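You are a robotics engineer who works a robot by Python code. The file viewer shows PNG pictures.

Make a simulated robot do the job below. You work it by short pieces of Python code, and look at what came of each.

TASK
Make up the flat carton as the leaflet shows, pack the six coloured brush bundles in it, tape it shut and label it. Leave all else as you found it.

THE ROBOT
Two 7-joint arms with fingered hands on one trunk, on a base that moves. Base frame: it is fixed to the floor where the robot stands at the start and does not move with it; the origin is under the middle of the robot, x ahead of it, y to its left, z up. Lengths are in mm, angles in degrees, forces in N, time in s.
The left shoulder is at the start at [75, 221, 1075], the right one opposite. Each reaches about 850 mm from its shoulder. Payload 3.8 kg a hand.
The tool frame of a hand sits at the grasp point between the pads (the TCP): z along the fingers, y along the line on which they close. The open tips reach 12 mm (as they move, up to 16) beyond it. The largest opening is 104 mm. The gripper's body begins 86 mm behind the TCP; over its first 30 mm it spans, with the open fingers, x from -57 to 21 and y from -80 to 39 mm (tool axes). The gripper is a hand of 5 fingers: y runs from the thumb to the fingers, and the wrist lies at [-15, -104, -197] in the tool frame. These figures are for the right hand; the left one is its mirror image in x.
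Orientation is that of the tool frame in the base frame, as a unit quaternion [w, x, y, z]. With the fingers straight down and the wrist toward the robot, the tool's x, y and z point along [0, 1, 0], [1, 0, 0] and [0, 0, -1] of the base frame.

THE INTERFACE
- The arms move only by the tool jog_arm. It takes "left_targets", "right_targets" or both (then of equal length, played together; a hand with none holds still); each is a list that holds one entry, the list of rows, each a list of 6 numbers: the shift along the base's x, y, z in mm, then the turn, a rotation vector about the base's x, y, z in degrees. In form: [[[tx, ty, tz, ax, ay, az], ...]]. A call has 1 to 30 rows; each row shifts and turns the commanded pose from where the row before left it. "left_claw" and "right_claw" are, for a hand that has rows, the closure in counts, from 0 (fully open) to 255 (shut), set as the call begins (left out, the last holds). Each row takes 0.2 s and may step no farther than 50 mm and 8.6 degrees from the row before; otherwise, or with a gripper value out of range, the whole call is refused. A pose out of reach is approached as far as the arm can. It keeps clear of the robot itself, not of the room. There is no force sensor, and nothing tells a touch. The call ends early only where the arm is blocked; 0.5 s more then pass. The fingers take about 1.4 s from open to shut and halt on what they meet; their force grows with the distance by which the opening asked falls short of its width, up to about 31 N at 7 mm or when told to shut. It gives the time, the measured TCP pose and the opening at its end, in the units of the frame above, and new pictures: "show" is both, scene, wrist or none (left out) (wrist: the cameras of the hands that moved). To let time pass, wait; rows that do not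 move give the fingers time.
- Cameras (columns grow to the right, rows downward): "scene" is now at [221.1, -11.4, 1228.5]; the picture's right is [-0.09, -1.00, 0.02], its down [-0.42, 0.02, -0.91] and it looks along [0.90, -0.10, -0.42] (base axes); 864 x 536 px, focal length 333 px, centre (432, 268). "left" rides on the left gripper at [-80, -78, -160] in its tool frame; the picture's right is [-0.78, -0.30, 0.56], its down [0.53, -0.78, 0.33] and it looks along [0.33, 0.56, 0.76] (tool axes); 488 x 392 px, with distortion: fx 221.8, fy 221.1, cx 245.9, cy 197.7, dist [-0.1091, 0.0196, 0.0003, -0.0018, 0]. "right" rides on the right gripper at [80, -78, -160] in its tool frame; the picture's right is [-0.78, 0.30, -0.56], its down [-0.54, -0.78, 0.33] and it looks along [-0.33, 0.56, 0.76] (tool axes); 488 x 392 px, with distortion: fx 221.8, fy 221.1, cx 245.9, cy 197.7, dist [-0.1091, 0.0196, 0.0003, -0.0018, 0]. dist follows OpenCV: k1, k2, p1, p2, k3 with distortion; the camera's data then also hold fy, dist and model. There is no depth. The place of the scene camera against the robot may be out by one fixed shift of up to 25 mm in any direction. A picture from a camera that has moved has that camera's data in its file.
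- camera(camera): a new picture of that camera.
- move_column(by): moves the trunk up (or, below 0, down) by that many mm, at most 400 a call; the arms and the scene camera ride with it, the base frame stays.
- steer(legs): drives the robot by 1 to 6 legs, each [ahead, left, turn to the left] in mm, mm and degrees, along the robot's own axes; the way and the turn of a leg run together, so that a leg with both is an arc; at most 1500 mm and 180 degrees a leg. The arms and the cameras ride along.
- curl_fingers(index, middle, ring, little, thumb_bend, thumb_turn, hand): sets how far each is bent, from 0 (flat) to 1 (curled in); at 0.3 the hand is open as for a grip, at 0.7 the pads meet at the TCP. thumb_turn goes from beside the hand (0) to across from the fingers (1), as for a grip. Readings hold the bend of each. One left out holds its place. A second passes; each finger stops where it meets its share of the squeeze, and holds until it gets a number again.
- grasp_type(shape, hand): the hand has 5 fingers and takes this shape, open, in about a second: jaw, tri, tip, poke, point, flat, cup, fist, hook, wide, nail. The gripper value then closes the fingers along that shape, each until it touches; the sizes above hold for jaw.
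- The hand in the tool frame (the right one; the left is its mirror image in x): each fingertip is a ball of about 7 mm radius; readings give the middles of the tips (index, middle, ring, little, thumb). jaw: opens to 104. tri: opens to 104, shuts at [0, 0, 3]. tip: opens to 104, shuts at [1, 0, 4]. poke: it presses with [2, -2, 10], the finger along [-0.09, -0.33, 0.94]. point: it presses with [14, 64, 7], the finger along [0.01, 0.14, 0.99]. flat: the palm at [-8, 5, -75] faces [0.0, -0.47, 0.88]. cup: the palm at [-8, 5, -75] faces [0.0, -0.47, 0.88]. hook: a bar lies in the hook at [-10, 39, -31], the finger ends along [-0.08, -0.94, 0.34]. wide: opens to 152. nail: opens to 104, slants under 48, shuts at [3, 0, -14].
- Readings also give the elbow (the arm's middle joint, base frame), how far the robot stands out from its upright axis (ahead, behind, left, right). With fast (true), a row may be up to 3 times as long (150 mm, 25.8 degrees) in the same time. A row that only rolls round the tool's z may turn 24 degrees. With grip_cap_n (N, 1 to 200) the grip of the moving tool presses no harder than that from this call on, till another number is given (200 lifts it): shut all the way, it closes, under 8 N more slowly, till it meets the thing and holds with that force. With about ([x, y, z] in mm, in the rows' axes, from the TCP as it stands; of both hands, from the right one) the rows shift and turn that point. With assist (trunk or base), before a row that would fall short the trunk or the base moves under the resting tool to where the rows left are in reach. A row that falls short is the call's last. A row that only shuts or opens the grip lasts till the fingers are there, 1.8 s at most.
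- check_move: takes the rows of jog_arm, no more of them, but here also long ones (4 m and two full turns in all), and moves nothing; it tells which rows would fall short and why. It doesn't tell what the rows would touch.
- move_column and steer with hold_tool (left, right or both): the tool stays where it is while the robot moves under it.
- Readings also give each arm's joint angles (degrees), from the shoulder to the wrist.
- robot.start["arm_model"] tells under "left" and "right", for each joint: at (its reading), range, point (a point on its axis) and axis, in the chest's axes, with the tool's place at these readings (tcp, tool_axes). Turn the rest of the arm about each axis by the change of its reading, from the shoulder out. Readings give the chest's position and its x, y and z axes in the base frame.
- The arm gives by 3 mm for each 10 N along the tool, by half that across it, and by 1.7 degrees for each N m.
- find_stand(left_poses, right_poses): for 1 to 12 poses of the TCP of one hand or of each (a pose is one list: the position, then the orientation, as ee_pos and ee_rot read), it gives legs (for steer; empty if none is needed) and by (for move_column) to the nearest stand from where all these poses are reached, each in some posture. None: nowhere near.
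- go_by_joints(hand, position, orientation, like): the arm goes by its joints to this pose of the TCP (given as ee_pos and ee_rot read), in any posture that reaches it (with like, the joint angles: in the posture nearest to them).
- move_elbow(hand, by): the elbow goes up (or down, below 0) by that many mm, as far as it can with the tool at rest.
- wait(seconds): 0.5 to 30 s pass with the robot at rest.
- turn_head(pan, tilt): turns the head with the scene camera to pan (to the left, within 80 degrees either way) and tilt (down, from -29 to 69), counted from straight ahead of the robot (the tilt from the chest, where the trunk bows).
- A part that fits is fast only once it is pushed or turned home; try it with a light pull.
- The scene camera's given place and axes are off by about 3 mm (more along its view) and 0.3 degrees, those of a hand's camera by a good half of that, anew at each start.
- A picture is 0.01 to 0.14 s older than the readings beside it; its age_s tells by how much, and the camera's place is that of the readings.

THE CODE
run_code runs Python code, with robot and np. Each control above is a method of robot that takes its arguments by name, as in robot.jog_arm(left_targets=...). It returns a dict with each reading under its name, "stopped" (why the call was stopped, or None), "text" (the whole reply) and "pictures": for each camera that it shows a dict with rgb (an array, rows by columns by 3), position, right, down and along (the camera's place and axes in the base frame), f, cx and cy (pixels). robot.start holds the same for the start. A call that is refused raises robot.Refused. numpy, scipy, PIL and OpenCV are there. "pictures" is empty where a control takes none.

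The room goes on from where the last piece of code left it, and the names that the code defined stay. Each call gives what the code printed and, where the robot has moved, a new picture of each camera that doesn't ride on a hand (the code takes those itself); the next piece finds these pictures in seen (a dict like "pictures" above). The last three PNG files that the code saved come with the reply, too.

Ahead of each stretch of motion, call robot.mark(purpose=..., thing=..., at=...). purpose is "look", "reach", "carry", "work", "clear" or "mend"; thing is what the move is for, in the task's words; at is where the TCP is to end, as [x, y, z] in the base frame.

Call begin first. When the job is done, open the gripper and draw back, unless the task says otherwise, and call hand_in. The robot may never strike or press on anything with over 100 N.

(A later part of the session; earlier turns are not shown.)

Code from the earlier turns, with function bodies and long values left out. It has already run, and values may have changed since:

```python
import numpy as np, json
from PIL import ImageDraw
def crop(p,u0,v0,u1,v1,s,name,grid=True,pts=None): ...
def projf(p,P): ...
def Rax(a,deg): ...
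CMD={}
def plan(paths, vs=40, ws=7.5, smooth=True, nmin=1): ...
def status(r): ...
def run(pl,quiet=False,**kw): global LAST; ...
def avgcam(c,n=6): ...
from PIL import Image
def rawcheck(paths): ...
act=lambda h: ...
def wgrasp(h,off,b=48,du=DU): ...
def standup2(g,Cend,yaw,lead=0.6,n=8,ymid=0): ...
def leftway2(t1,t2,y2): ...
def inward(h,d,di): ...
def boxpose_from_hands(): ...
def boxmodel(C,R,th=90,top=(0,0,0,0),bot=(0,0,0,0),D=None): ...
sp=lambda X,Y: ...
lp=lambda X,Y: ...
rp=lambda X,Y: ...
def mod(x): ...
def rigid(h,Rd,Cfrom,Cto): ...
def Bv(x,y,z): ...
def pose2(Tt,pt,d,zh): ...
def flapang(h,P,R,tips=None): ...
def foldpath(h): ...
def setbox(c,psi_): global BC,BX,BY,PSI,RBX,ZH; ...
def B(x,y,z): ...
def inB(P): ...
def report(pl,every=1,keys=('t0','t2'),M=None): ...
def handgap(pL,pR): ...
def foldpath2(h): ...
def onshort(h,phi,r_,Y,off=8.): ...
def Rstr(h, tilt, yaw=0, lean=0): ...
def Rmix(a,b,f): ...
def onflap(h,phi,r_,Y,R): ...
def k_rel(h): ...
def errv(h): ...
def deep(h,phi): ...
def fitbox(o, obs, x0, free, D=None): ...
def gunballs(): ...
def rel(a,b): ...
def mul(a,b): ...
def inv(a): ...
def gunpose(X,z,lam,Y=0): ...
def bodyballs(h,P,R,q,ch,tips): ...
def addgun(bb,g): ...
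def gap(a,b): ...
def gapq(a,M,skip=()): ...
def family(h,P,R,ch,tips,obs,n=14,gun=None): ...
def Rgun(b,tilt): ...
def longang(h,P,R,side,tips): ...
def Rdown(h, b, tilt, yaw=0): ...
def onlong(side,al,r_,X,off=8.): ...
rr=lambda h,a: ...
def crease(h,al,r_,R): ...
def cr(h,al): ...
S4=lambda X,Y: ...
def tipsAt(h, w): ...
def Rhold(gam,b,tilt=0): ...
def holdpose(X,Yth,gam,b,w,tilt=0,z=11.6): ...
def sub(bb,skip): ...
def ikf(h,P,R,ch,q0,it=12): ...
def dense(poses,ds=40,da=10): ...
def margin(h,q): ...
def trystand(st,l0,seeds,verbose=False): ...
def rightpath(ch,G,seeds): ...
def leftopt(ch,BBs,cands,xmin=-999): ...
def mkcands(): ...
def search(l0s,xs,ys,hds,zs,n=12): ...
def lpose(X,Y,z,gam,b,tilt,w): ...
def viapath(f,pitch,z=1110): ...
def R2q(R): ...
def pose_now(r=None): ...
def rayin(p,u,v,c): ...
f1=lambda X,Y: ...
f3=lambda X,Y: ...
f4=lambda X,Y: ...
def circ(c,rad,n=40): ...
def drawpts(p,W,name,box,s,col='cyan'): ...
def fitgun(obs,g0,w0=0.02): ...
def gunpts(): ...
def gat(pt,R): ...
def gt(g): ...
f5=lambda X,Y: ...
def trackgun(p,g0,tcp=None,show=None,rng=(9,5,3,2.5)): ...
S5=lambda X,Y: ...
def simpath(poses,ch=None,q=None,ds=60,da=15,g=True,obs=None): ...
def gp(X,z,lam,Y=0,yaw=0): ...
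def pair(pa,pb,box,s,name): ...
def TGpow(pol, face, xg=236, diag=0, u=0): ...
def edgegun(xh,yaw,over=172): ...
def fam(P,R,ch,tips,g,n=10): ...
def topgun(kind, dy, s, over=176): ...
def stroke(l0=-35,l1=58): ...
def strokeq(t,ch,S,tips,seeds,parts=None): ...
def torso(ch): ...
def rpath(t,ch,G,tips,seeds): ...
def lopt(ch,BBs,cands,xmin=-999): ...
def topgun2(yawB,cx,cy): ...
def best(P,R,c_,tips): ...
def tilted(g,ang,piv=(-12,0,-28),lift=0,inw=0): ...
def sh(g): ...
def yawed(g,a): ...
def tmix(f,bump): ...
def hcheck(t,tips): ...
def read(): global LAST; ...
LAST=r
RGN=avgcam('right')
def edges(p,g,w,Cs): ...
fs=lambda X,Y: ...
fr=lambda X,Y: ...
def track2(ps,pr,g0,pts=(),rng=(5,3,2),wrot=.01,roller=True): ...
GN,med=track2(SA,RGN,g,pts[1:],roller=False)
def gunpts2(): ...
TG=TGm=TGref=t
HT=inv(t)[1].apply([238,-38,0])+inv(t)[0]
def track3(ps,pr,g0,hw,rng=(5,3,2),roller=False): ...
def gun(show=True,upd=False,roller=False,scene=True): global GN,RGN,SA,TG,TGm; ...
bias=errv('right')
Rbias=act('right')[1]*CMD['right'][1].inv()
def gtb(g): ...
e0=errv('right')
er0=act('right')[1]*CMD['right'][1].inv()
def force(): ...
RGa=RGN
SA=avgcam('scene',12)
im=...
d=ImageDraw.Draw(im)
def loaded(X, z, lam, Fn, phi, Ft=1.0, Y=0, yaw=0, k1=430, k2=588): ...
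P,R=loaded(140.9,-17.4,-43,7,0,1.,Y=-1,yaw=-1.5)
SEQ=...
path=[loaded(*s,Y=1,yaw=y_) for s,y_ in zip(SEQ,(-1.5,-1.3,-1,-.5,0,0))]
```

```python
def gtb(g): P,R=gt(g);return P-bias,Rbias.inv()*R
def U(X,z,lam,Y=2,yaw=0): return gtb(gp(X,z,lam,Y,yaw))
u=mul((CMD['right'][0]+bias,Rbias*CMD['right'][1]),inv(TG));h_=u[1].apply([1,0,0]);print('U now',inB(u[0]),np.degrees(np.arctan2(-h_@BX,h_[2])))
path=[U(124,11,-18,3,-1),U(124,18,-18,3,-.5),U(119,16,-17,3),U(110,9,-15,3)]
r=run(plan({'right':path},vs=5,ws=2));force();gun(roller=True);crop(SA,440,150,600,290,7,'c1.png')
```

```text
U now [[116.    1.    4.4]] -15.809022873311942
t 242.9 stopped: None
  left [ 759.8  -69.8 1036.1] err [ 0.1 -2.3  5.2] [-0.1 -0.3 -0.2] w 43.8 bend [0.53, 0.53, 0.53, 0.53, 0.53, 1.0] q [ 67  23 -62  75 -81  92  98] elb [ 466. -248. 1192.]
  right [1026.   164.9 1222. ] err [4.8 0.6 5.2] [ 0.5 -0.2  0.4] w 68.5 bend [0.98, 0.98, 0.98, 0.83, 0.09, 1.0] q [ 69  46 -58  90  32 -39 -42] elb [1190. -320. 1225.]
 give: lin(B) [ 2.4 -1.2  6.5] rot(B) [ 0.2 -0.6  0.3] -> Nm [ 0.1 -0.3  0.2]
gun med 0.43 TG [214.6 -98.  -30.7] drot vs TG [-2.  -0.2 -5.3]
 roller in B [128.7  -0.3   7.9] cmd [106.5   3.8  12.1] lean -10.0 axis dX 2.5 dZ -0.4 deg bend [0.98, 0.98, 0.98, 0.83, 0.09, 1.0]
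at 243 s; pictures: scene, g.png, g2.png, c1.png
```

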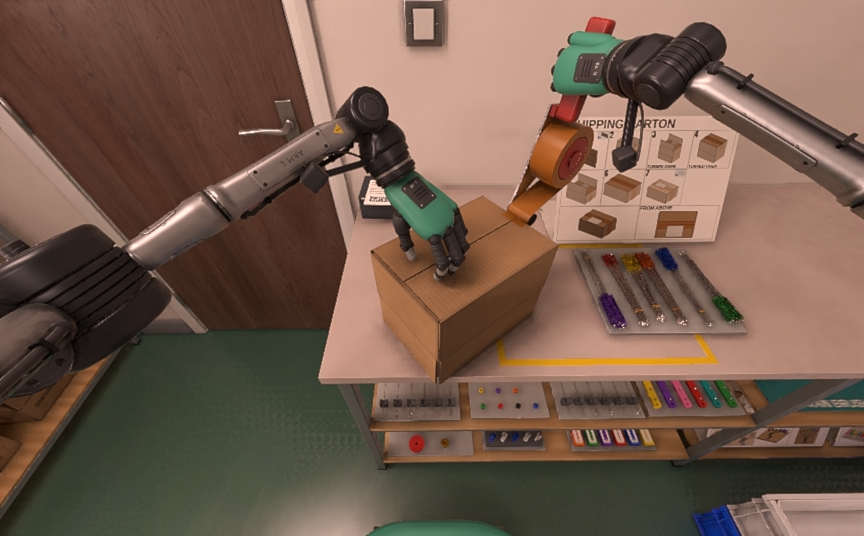

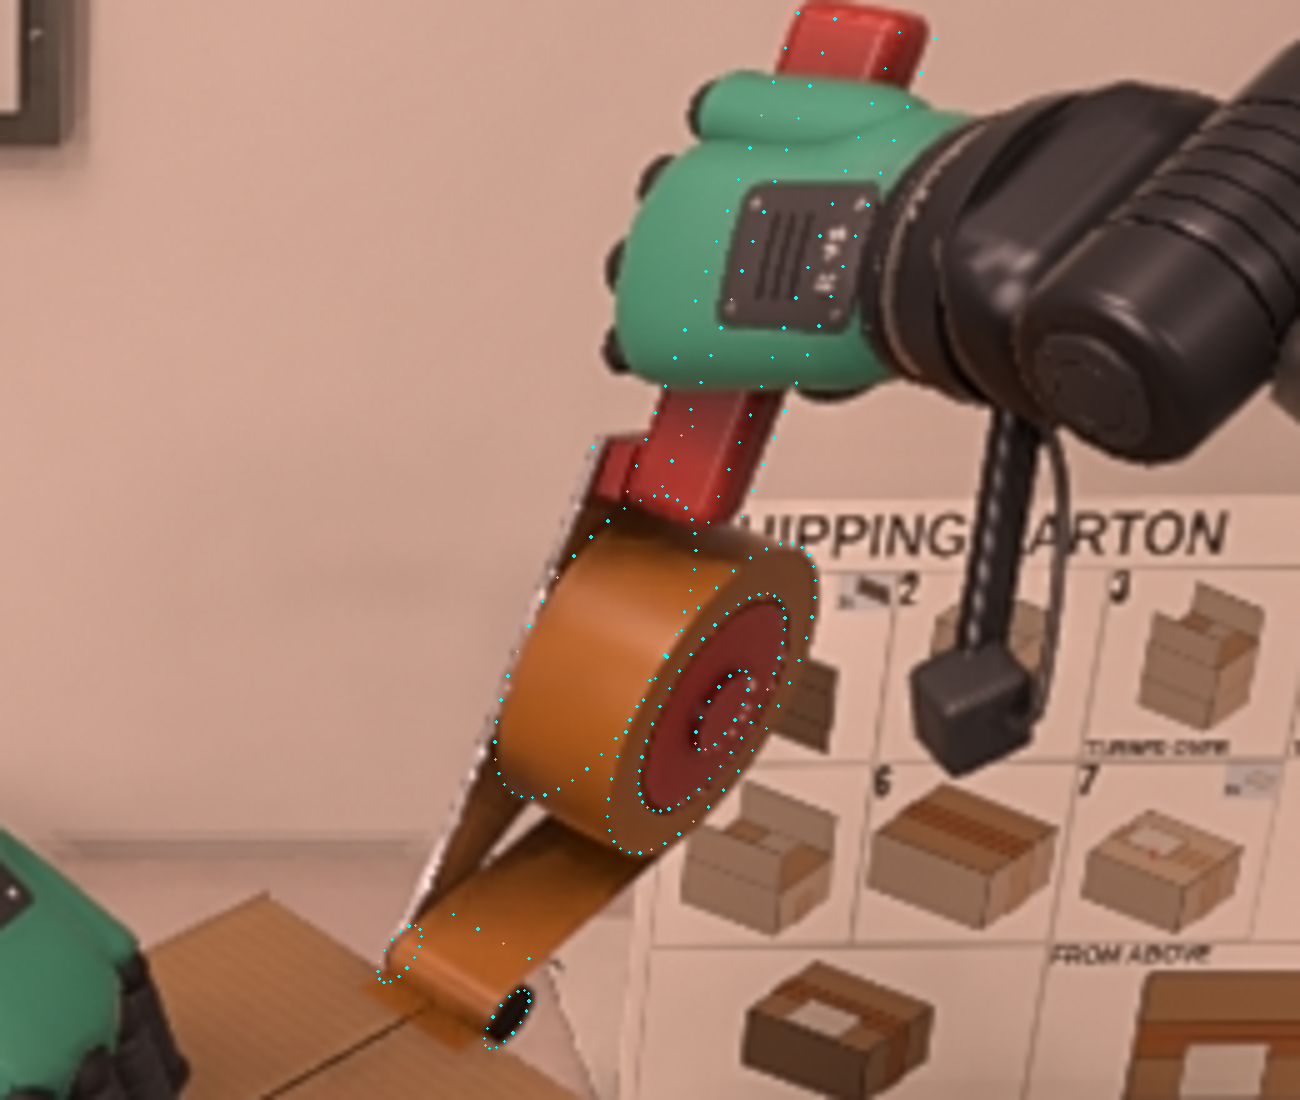

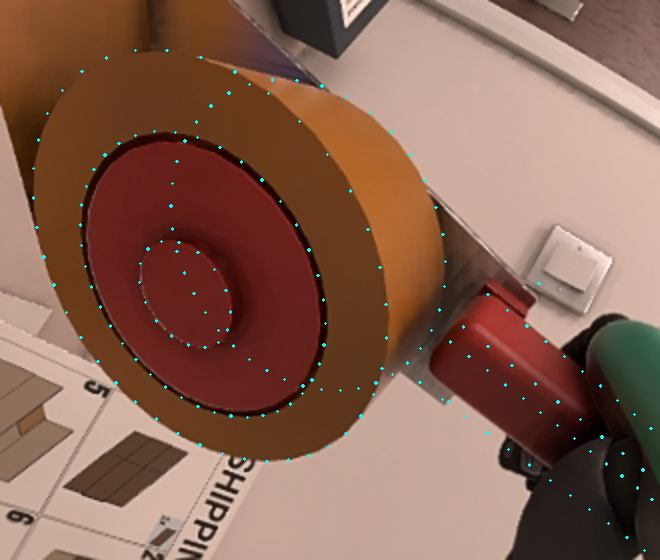

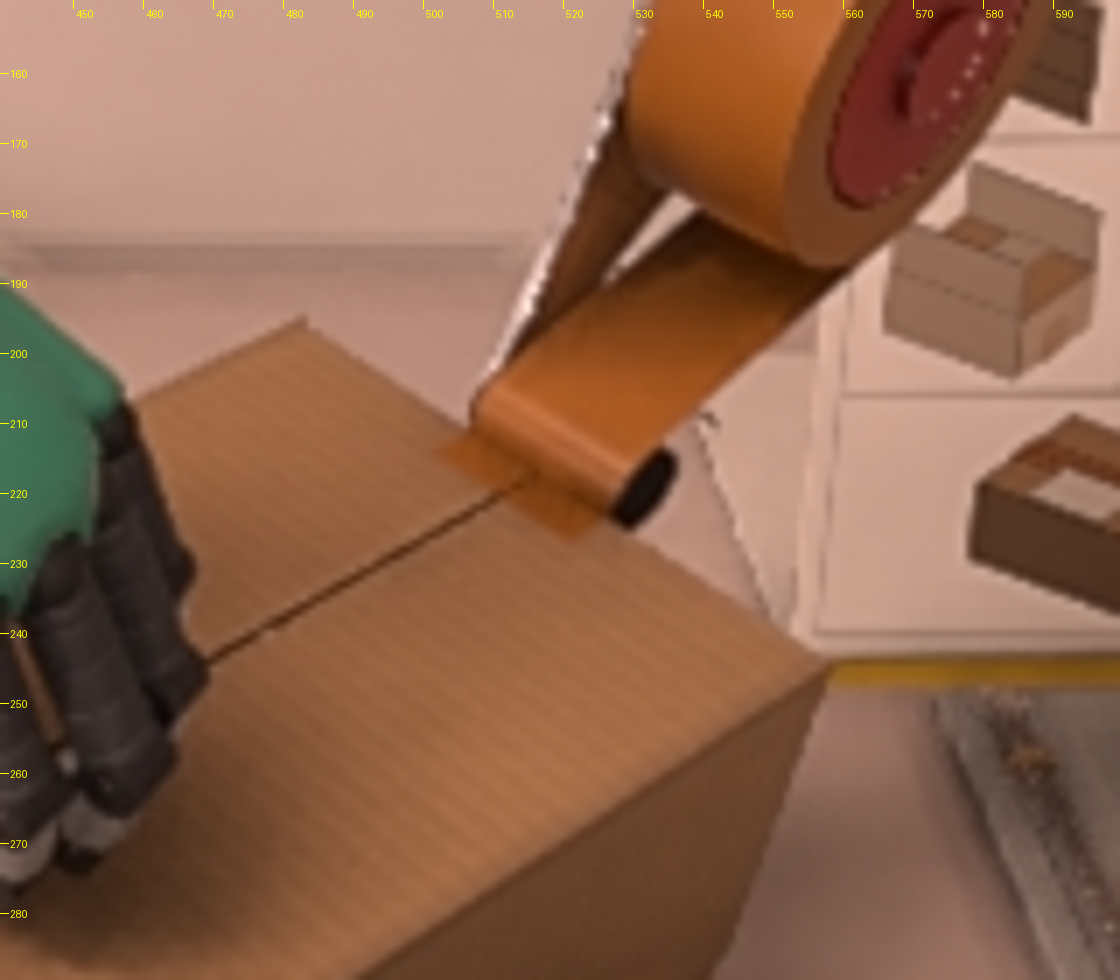

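```python
TG=TGm
def Unow():
    u=mul((CMD['right'][0]+bias,Rbias*CMD['right'][1]),inv(TG));h_=u[1].apply([1,0,0]);z_=u[1].apply([0,0,1]);return inB(u[0])[0].round(1),round(np.degrees(np.arctan2(-h_@BX,h_[2])),1),np.degrees(np.arcsin([z_@BX,z_[2]])).round(1)
print(Unow())
path=[U(121,9,-10,1.5,1),U(108,9.5,-8,1.5,0),U(85,9.5,-6,1.5,0)]
r=run(plan({'right':path},vs=7,ws=2));force();gun(roller=True);crop(SA,400,150,580,300,7,'c1.png')
```

```text
(array([126.4,   0.8,   1.1]), np.float64(-9.7), array([ 2. , -0.2]))
t 245.2 stopped: None
  left [ 759.5  -69.7 1035.2] err [-0.2 -2.2  4.3] [-0.4 -0.3 -0. ] w 44.9 bend [0.53, 0.53, 0.53, 0.53, 0.53, 1.0] q [ 67  23 -62  75 -81  92  98] elb [ 469. -246. 1192.]
  right [ 980.3  131.2 1231.5] err [ 0.7  0.2 -1.8] [-0.   0.3 -0.1] w 69.3 bend [0.97, 0.99, 0.98, 0.84, 0.07, 1.0] q [ 67  44 -58 100  20 -50 -33] elb [1185. -318. 1214.]
 give: lin(B) [-1.2  0.9 -0.5] rot(B) [-0.   0.1 -0.1] -> Nm [-0.   0.1 -0.1]
gun med 0.99 TG [212.3 -80.8 -46.8] drot vs TG [10.   6.6  6. ]
 roller in B [72.8 27.3 21. ] cmd [81.2  2.3 12.2] lean -12.4 axis dX -10.9 dZ -4.7 deg bend [0.97, 0.99, 0.98, 0.84, 0.07, 1.0]
at 245 s; pictures: scene, g.png, g2.png, c1.png
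```

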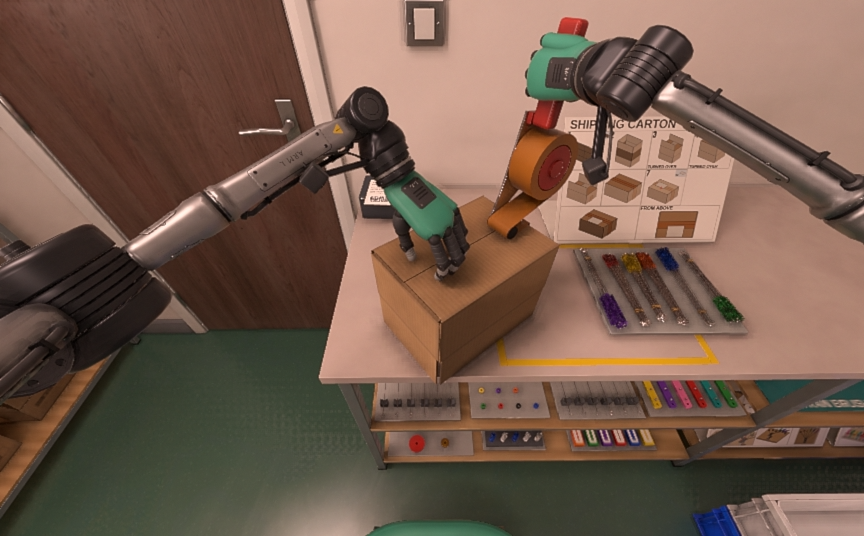

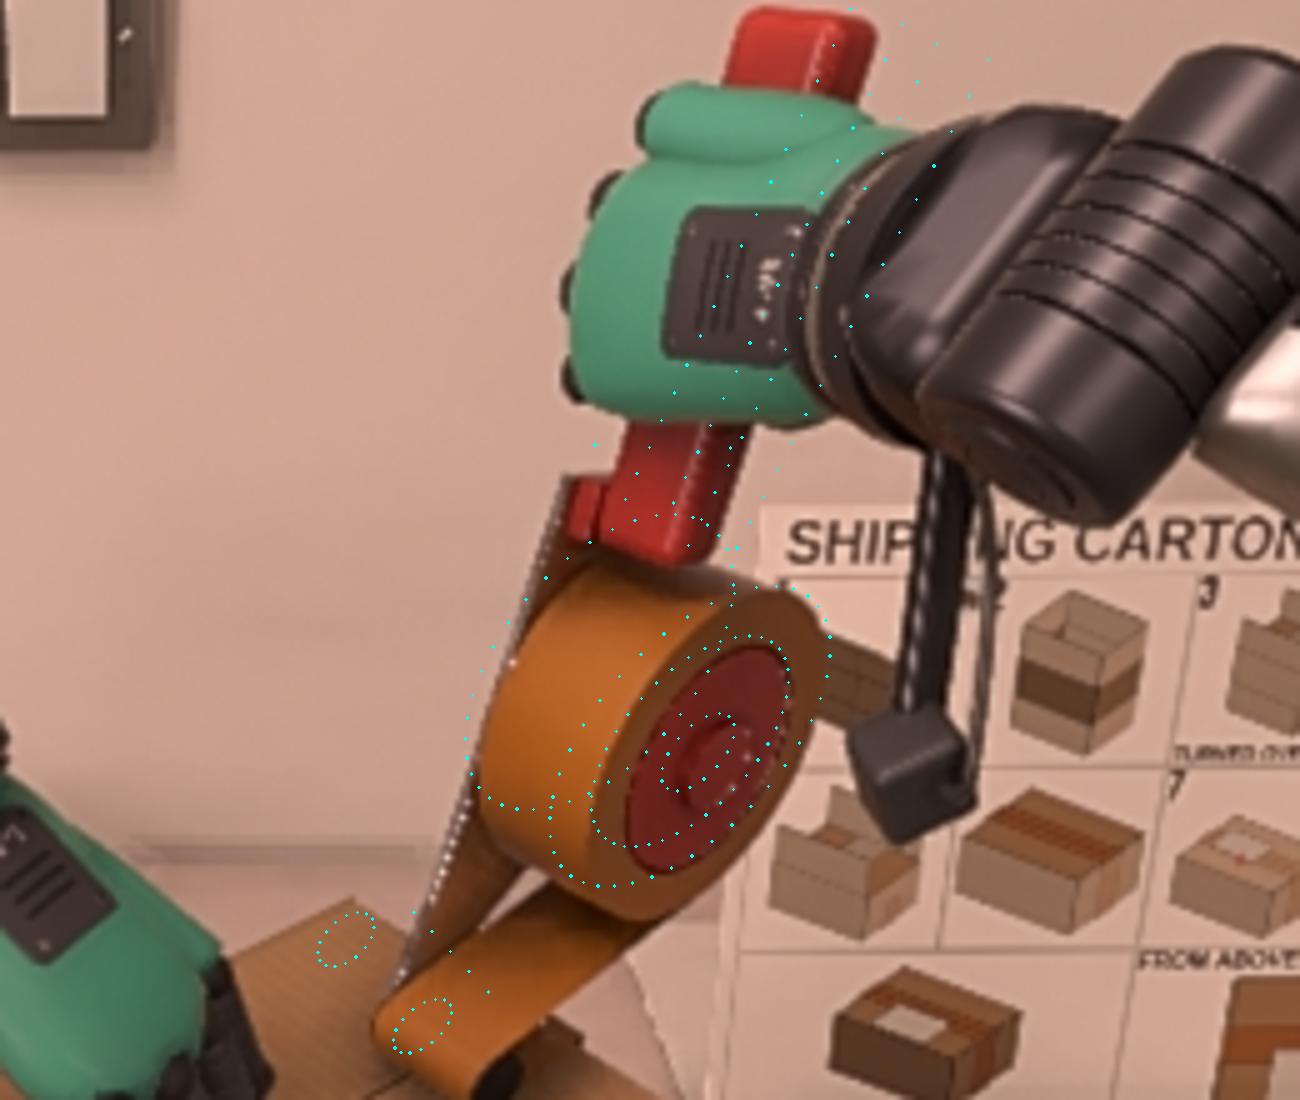

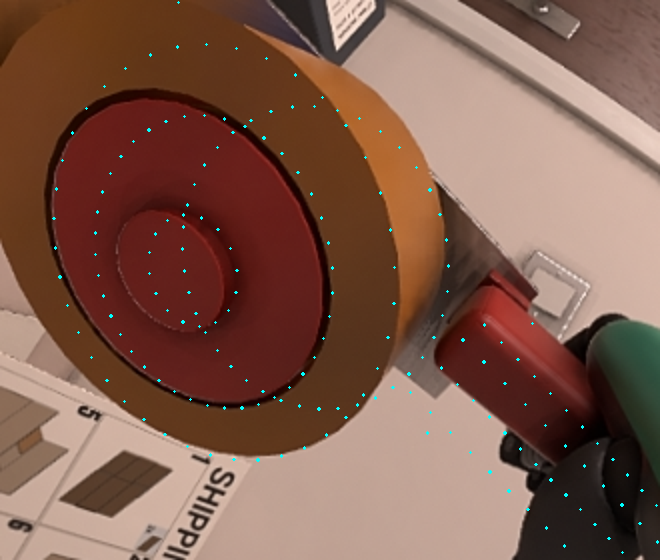

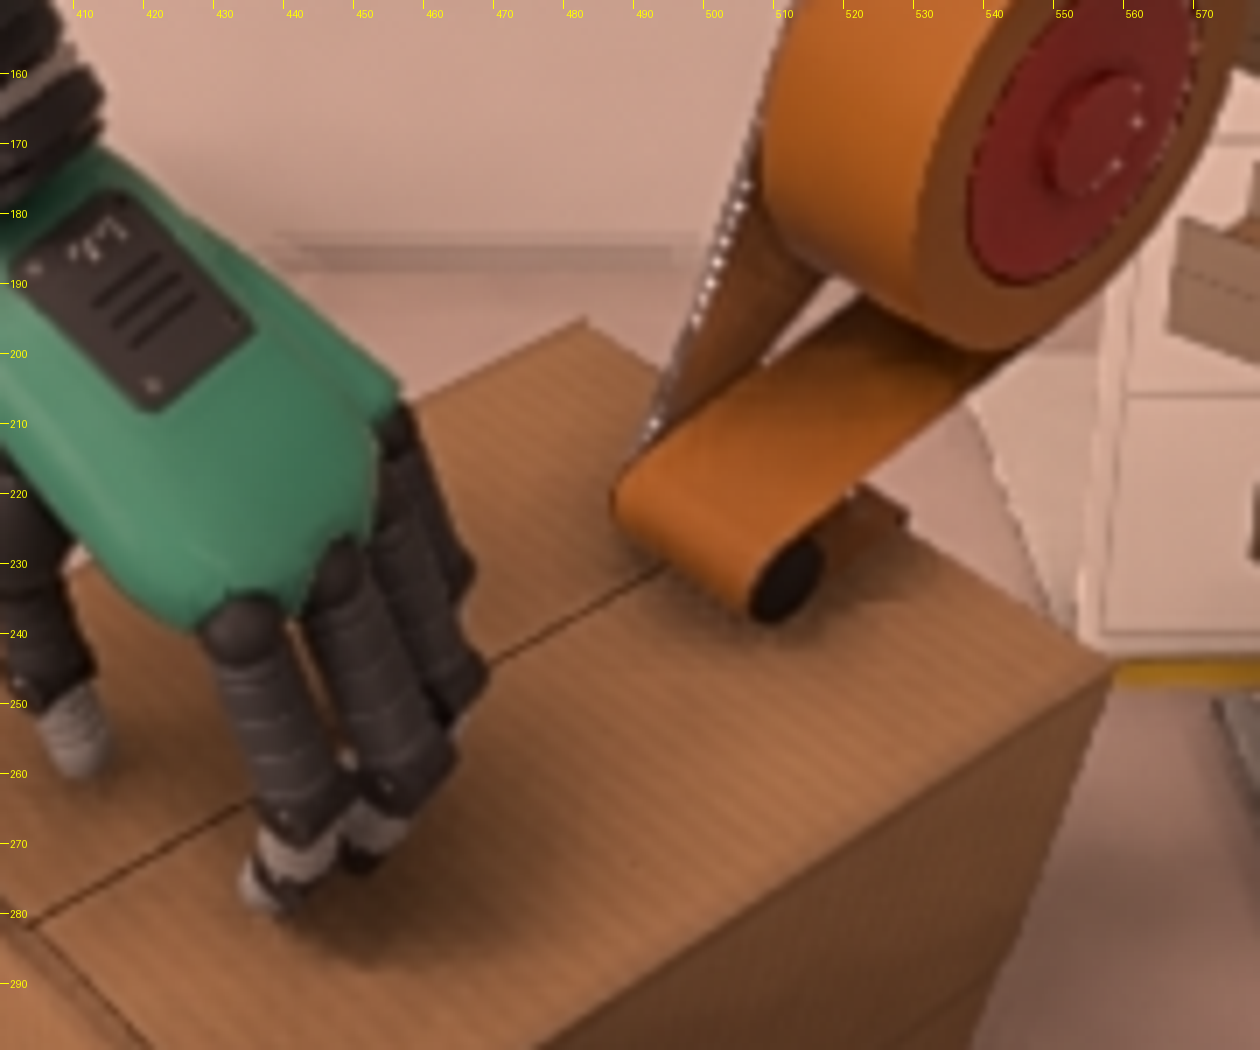

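```python
import inspect
TGm=TG
SA=avgcam('scene',5);RGN=avgcam('right',3);LGN=avgcam('left',3)
from PIL import Image
Image.fromarray(SA['rgb'].astype(np.uint8)).resize((1728,1072),Image.LANCZOS).save('s.png')
Image.fromarray(RGN['rgb'].astype(np.uint8)).resize((1220,980),Image.LANCZOS).save('r.png')
Image.fromarray(LGN['rgb'].astype(np.uint8)).resize((1220,980),Image.LANCZOS).save('l.png')
```

```text
at 245 s; pictures: s.png, r.png, l.png
```

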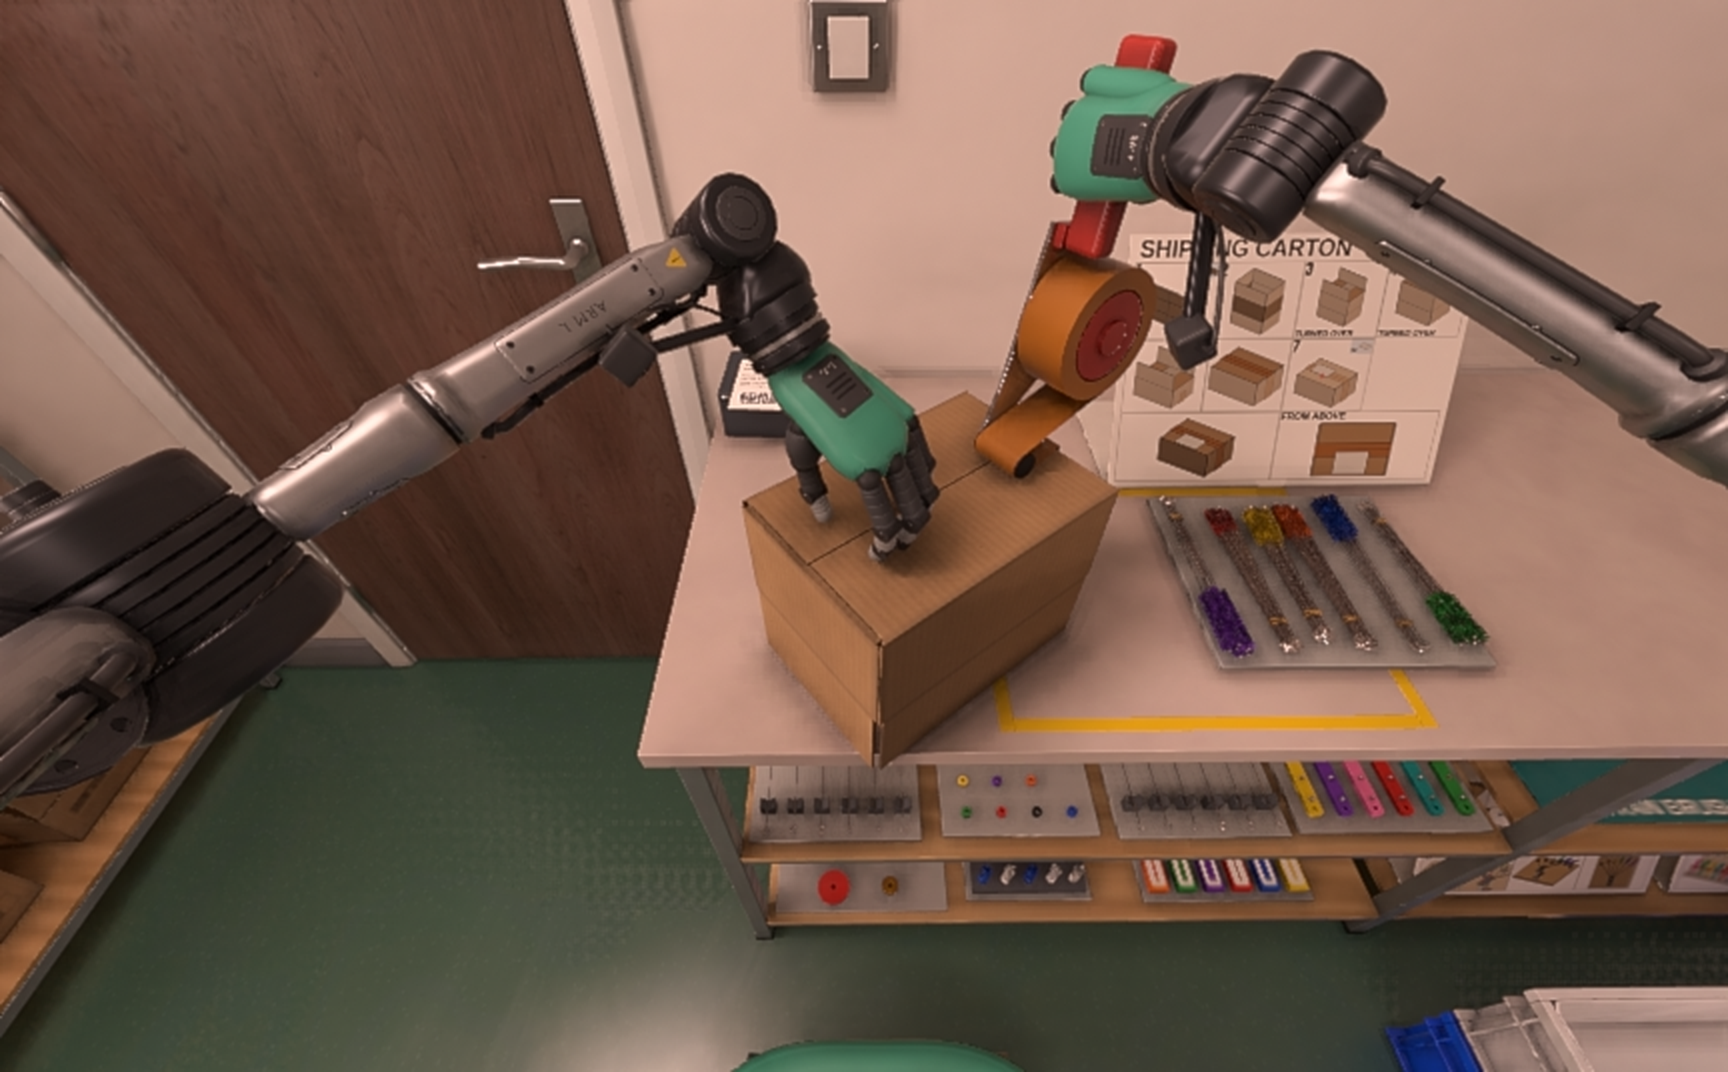

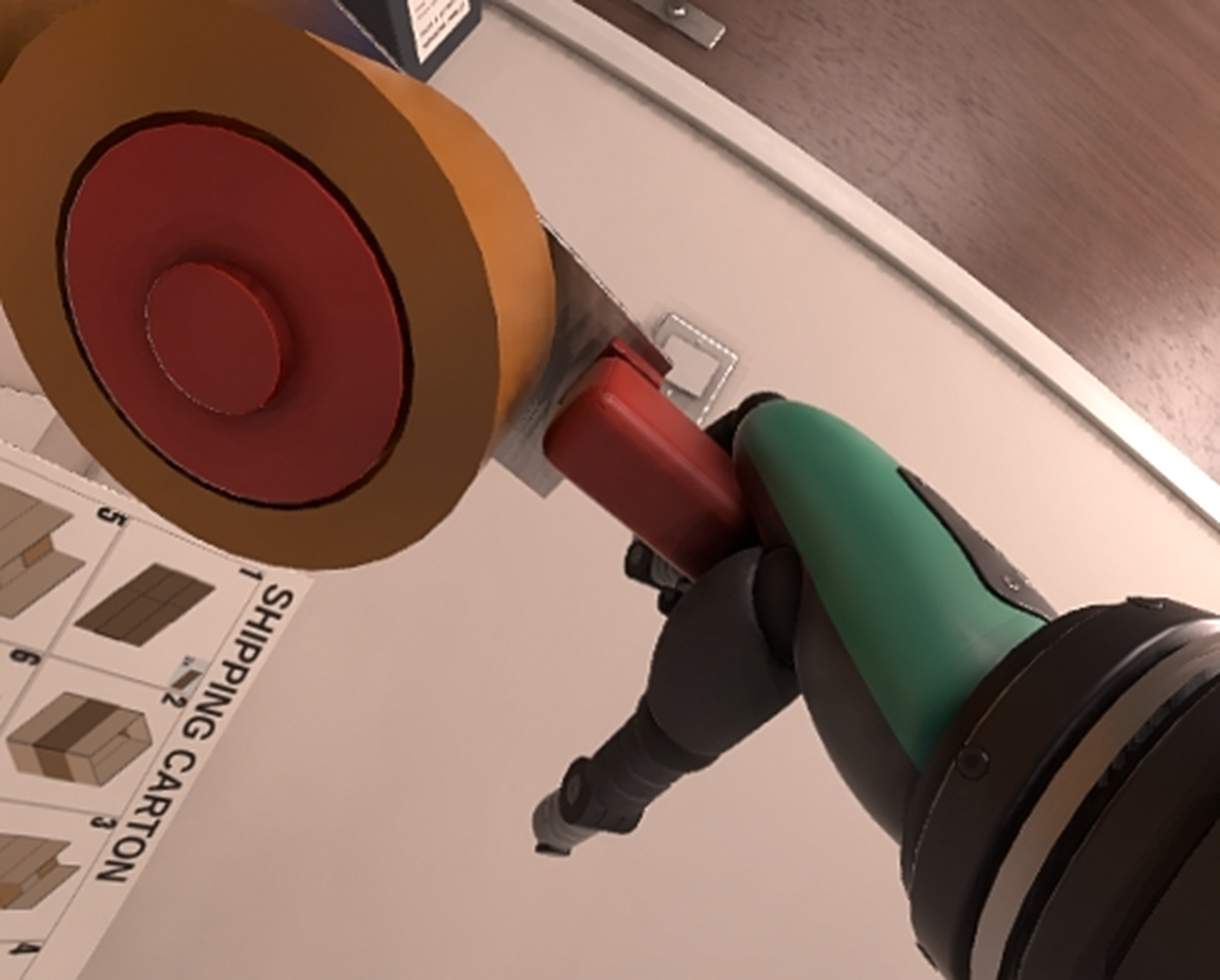

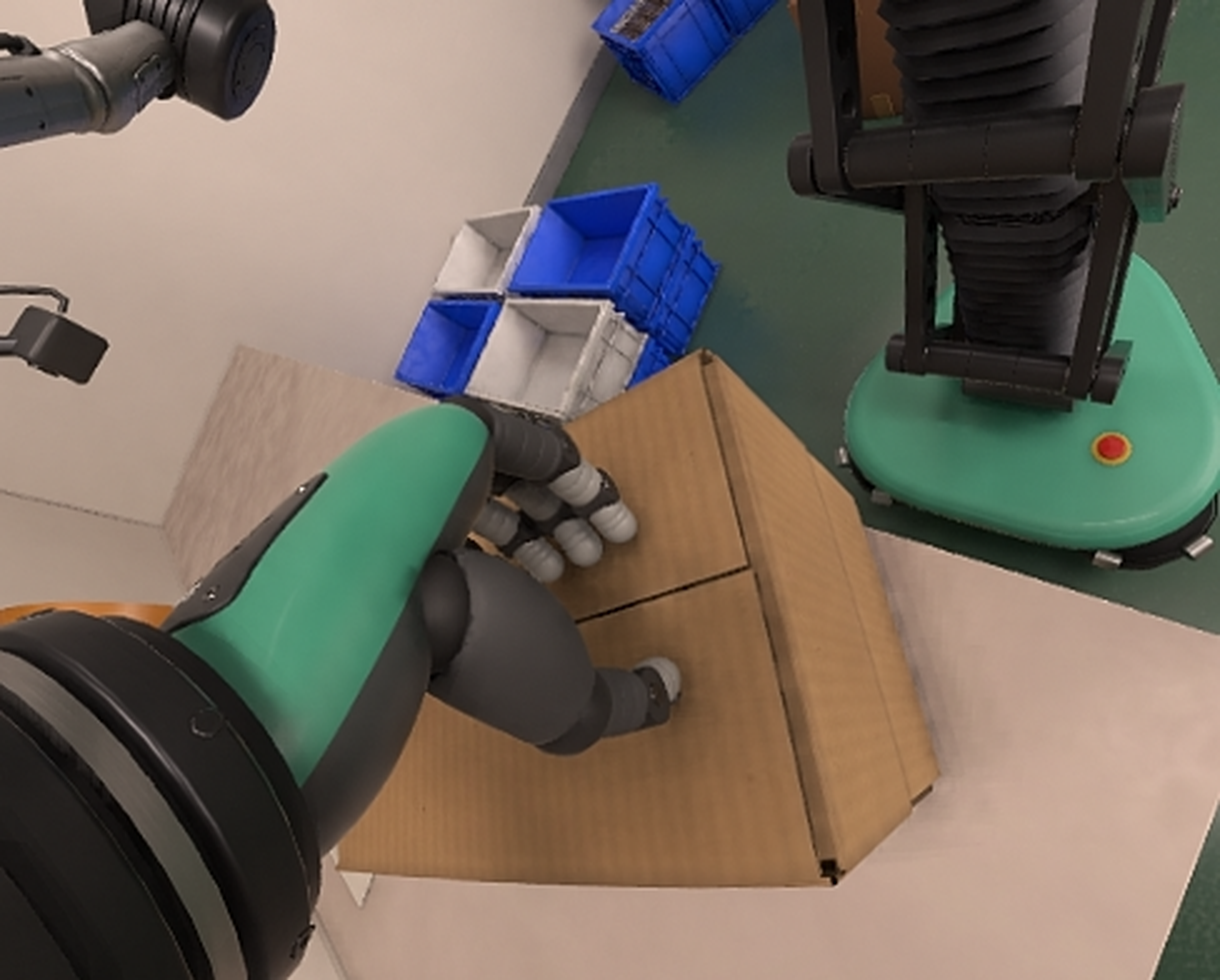

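```python
a=act('right')
g0=mul(a,inv(TG))
obs=[('roller',SA,511.5,232),('hub',SA,556,168.5),('hub',RGN,85,135),('plate',RGN,218,198),('plateF',RGN,269,148)]
g1=fitgun(obs,g0)
g2,med=track2(SA,RGN,g1,rng=(3,2,2),roller=True)
print(med)
for g in (g0,g1,g2):
    h_=g[1].apply([1,0,0]);z_=g[1].apply([0,0,1])
    print(inB(g[0])[0],'lean %.1f'%np.degrees(np.arctan2(-h_@BX,h_[2])),'axis dX %.1f dZ %.1f deg'%(np.degrees(np.arcsin(z_@BX)),np.degrees(np.arcsin(z_[2]))),'handle',inB(g[1].apply([238,-38,0])+g[0])[0])
W=g2[1].apply(gunpts2())+g2[0]
drawpts(SA,W,'g.png',(440,0,640,260),5);drawpts(RGN,W,'g2.png',(0,0,330,280),3)
crop(SA,460,180,570,270,12,'c.png')
print(HT, a[1].apply(HT)+a[0], inB(a[1].apply(HT)+a[0]))
```

```text
gun fit dx [-11.8 -23.4  11.2  -5.5   6.7   3.5] res 1.99
0.3375458257834471
[80.9  2.8 10.9] lean -7.0 axis dX 0.1 dZ 0.1 deg handle [147.8   3.2 242.5]
[57.8 -9.4 22.1] lean -15.6 axis dX 3.6 dZ 0.4 deg handle [158.3  -1.5 241. ]
[66.6 -9.3 14.6] lean -10.3 axis dX -2.1 dZ 3.5 deg handle [146.4   1.8 241.8]
[-15.4  -8.7 -65.5] [ 955.2   76.1 1262.1] [[152.1   3.5 242.4]]
at 245 s; pictures: g.png, g2.png, c.png
```

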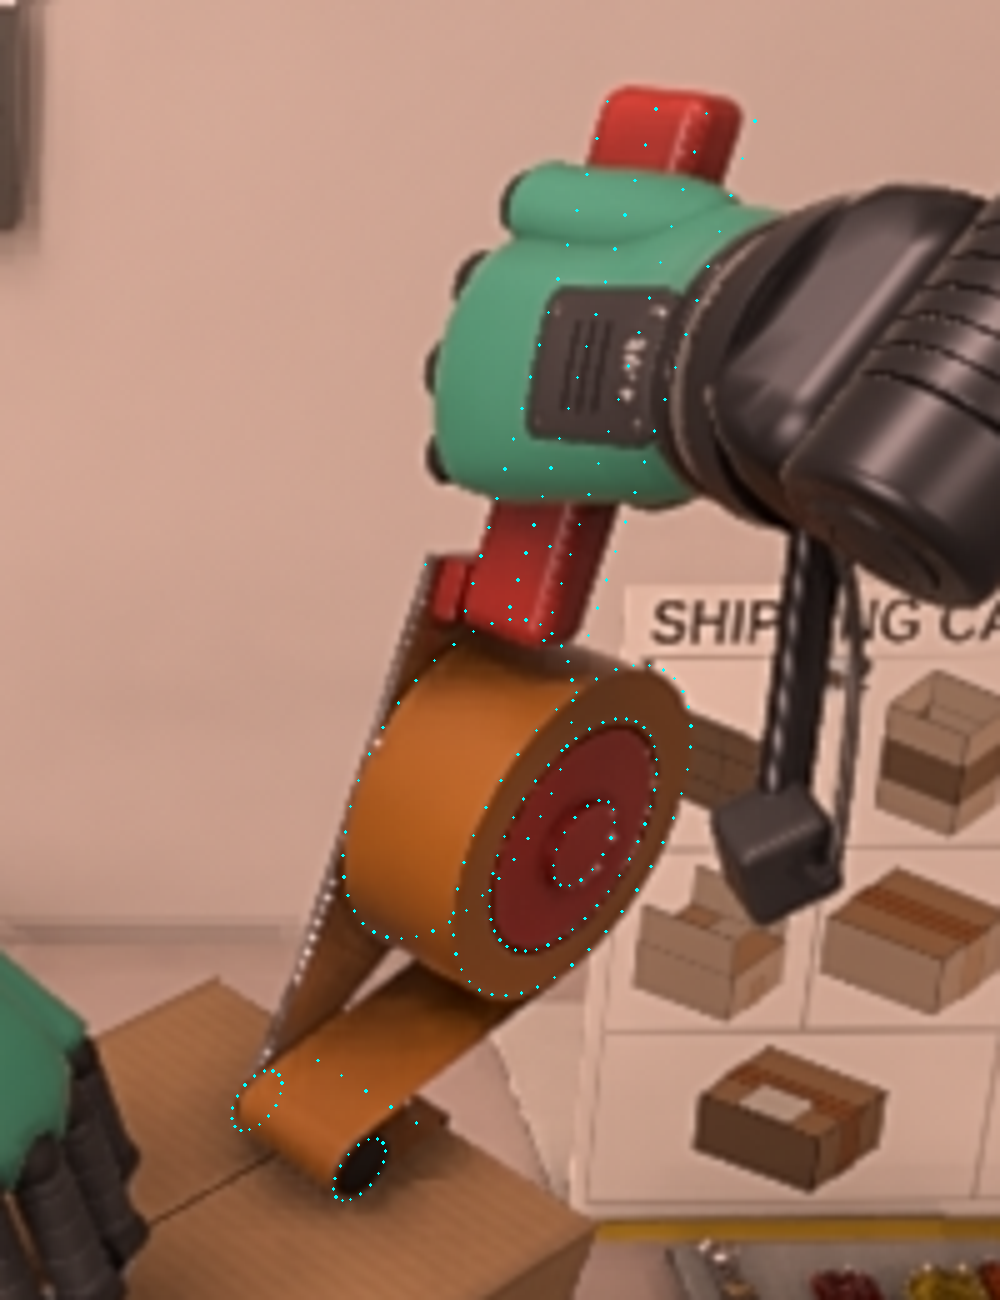

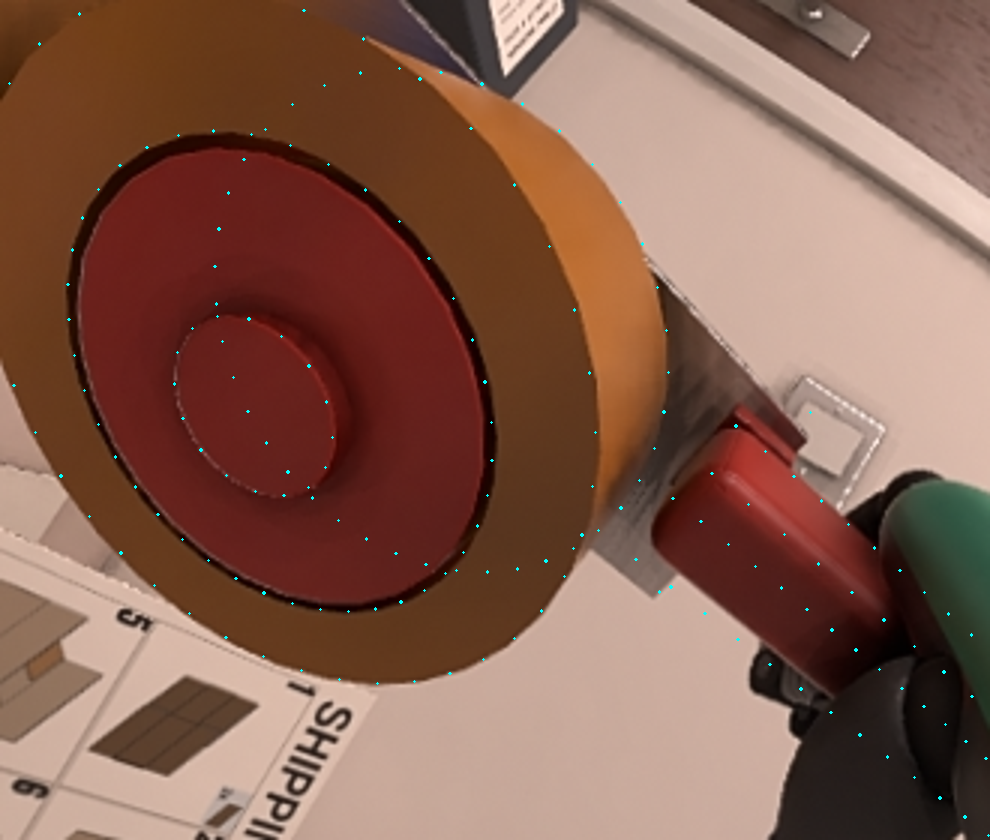

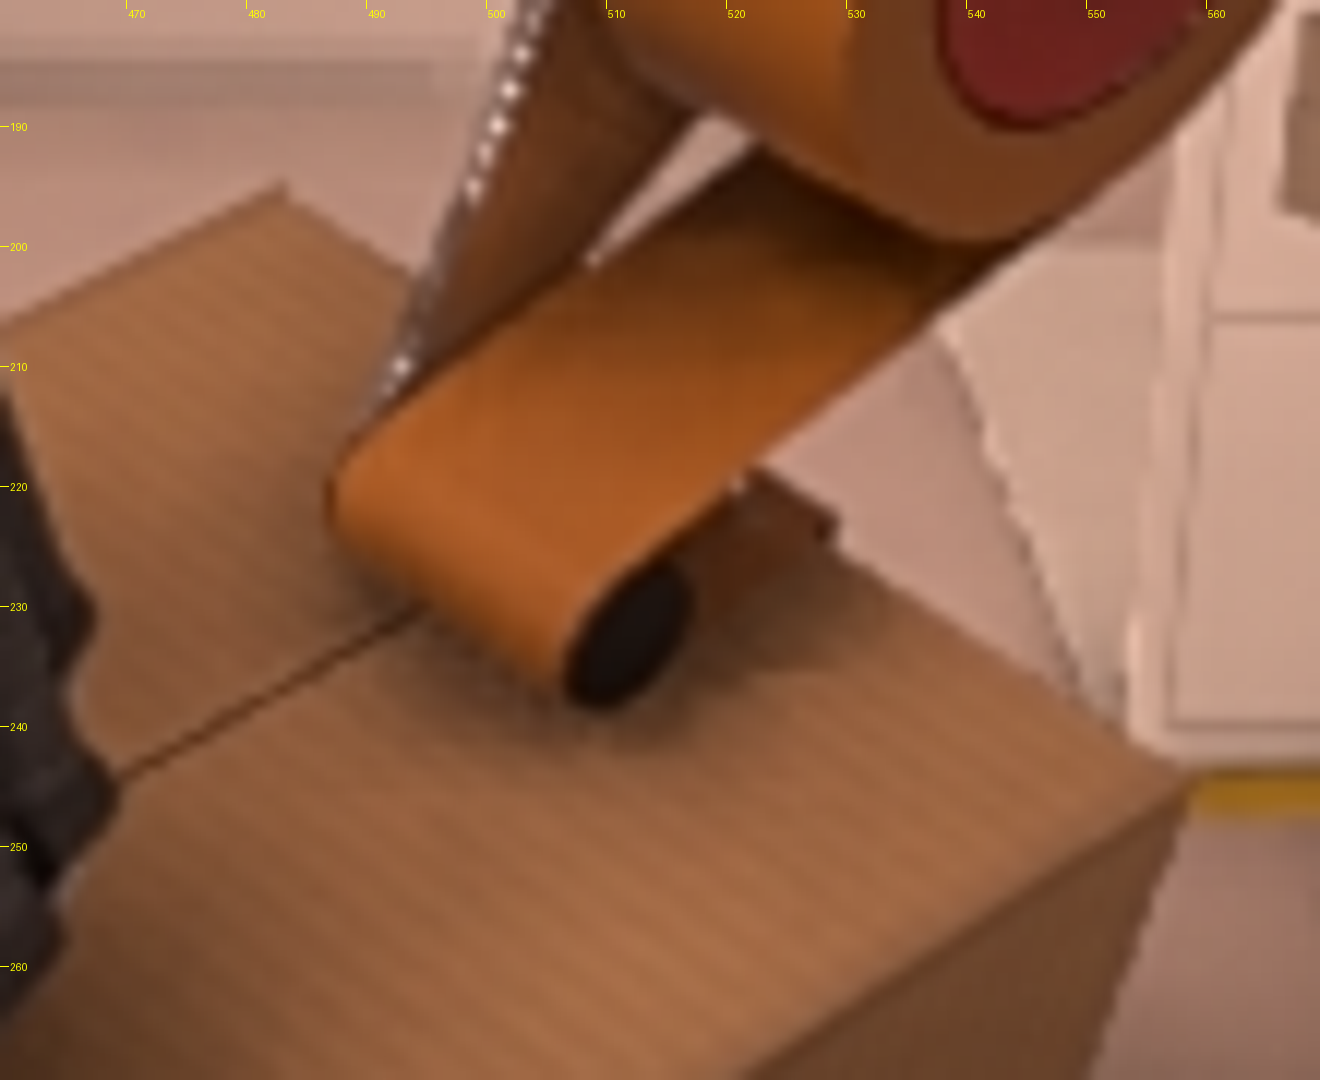

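```python
status(LAST);print(bias,np.degrees(Rbias.as_rotvec()),e0,np.degrees(er0.as_rotvec()))
```

```text
t 245.2 stopped: None
  left [ 759.5  -69.7 1035.2] err [-0.2 -2.2  4.3] [-0.4 -0.3 -0. ] w 44.9 bend [0.53, 0.53, 0.53, 0.53, 0.53, 1.0] q [ 67  23 -62  75 -81  92  98] elb [ 469. -246. 1192.]
  right [ 980.3  131.2 1231.5] err [ 0.7  0.2 -1.8] [-0.   0.3 -0.1] w 69.3 bend [0.97, 0.99, 0.98, 0.84, 0.07, 1.0] q [ 67  44 -58 100  20 -50 -33] elb [1185. -318. 1214.]
[ 2.  -0.9 -0.9] [ 0.6 -0.5 -0.1] [ 2.2  0.2 -1.3] [0.1 0.2 0. ]
at 245 s; pictures: none, as the robot has not moved
```

```python
TG=rel(g2,a);TGm=TG;HT=a[1].inv().apply(g2[1].apply([238,-38,0])+g2[0]-a[0]);print(HT)
simpath([gp(66,14,-10,-9),gp(66,14,4,0),gp(25,13,4,0)])
print(Unow())
robot.mark(purpose='mend',thing='tape gun',at=U(66,11,4,0)[0].tolist())
r=run(plan({'right':[U(66,14.5,-3,-3),U(66,14,4,0),U(66,11,4,0)]},vs=[15,15,2],ws=2))
force();gun(roller=True)
```

```text
[-13.5  -7.7 -71.1]
[66. -9. 14.] [ 64.  47. -57. 103.  18. -46. -31.] 0.0 (-6, 'roller', 't0') 240 91 (281, 'fore', 'torso')
[66.  0. 14.] [ 65.  42. -60. 109.   3. -53. -32.] 0.2 (-5, 'roller', 't0') 266 92 (261, 'fore', 'torso')
[25.  0. 13.] [ 64.  39. -61. 113.   0. -60. -31.] 0.0 (-6, 'roller', 't0') 296 52 (245, 'fore', 'torso')
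(array([ 70.6, -10.6,  13. ]), np.float64(-9.3), array([-2.2,  3.4]))
t 247.5 stopped: None
  left [ 760.   -69.7 1035.6] err [ 0.3 -2.2  4.7] [-0.3 -0.4  0.1] w 43.7 bend [0.53, 0.53, 0.53, 0.53, 0.53, 1.0] q [ 67  23 -62  75 -81  92  98] elb [ 469. -246. 1192.]
  right [ 932.1   99.7 1258.7] err [ 0.  -2.1  0. ] [-0.1  0.3 -0.2] w 68.6 bend [1.0, 0.99, 0.98, 0.88, 0.24, 1.0] q [ 64  42 -60 109   4 -53 -32] elb [1176. -316. 1200.]
 give: lin(B) [-3.  -0.6  1.3] rot(B) [-0.1  0.1 -0.2] -> Nm [-0.1  0.1 -0.1]
gun med 0.28 TG [224.1 -95.8 -38.4] drot vs TG [ 2.8 -0.2  1.6]
 roller in B [54.5  1.5 12.9] cmd [61.9  0.8 13.2] lean 1.3 axis dX -2.8 dZ 0.2 deg bend [1.0, 0.99, 0.98, 0.88, 0.24, 1.0]
at 247 s; pictures: scene, g.png, g2.png
```

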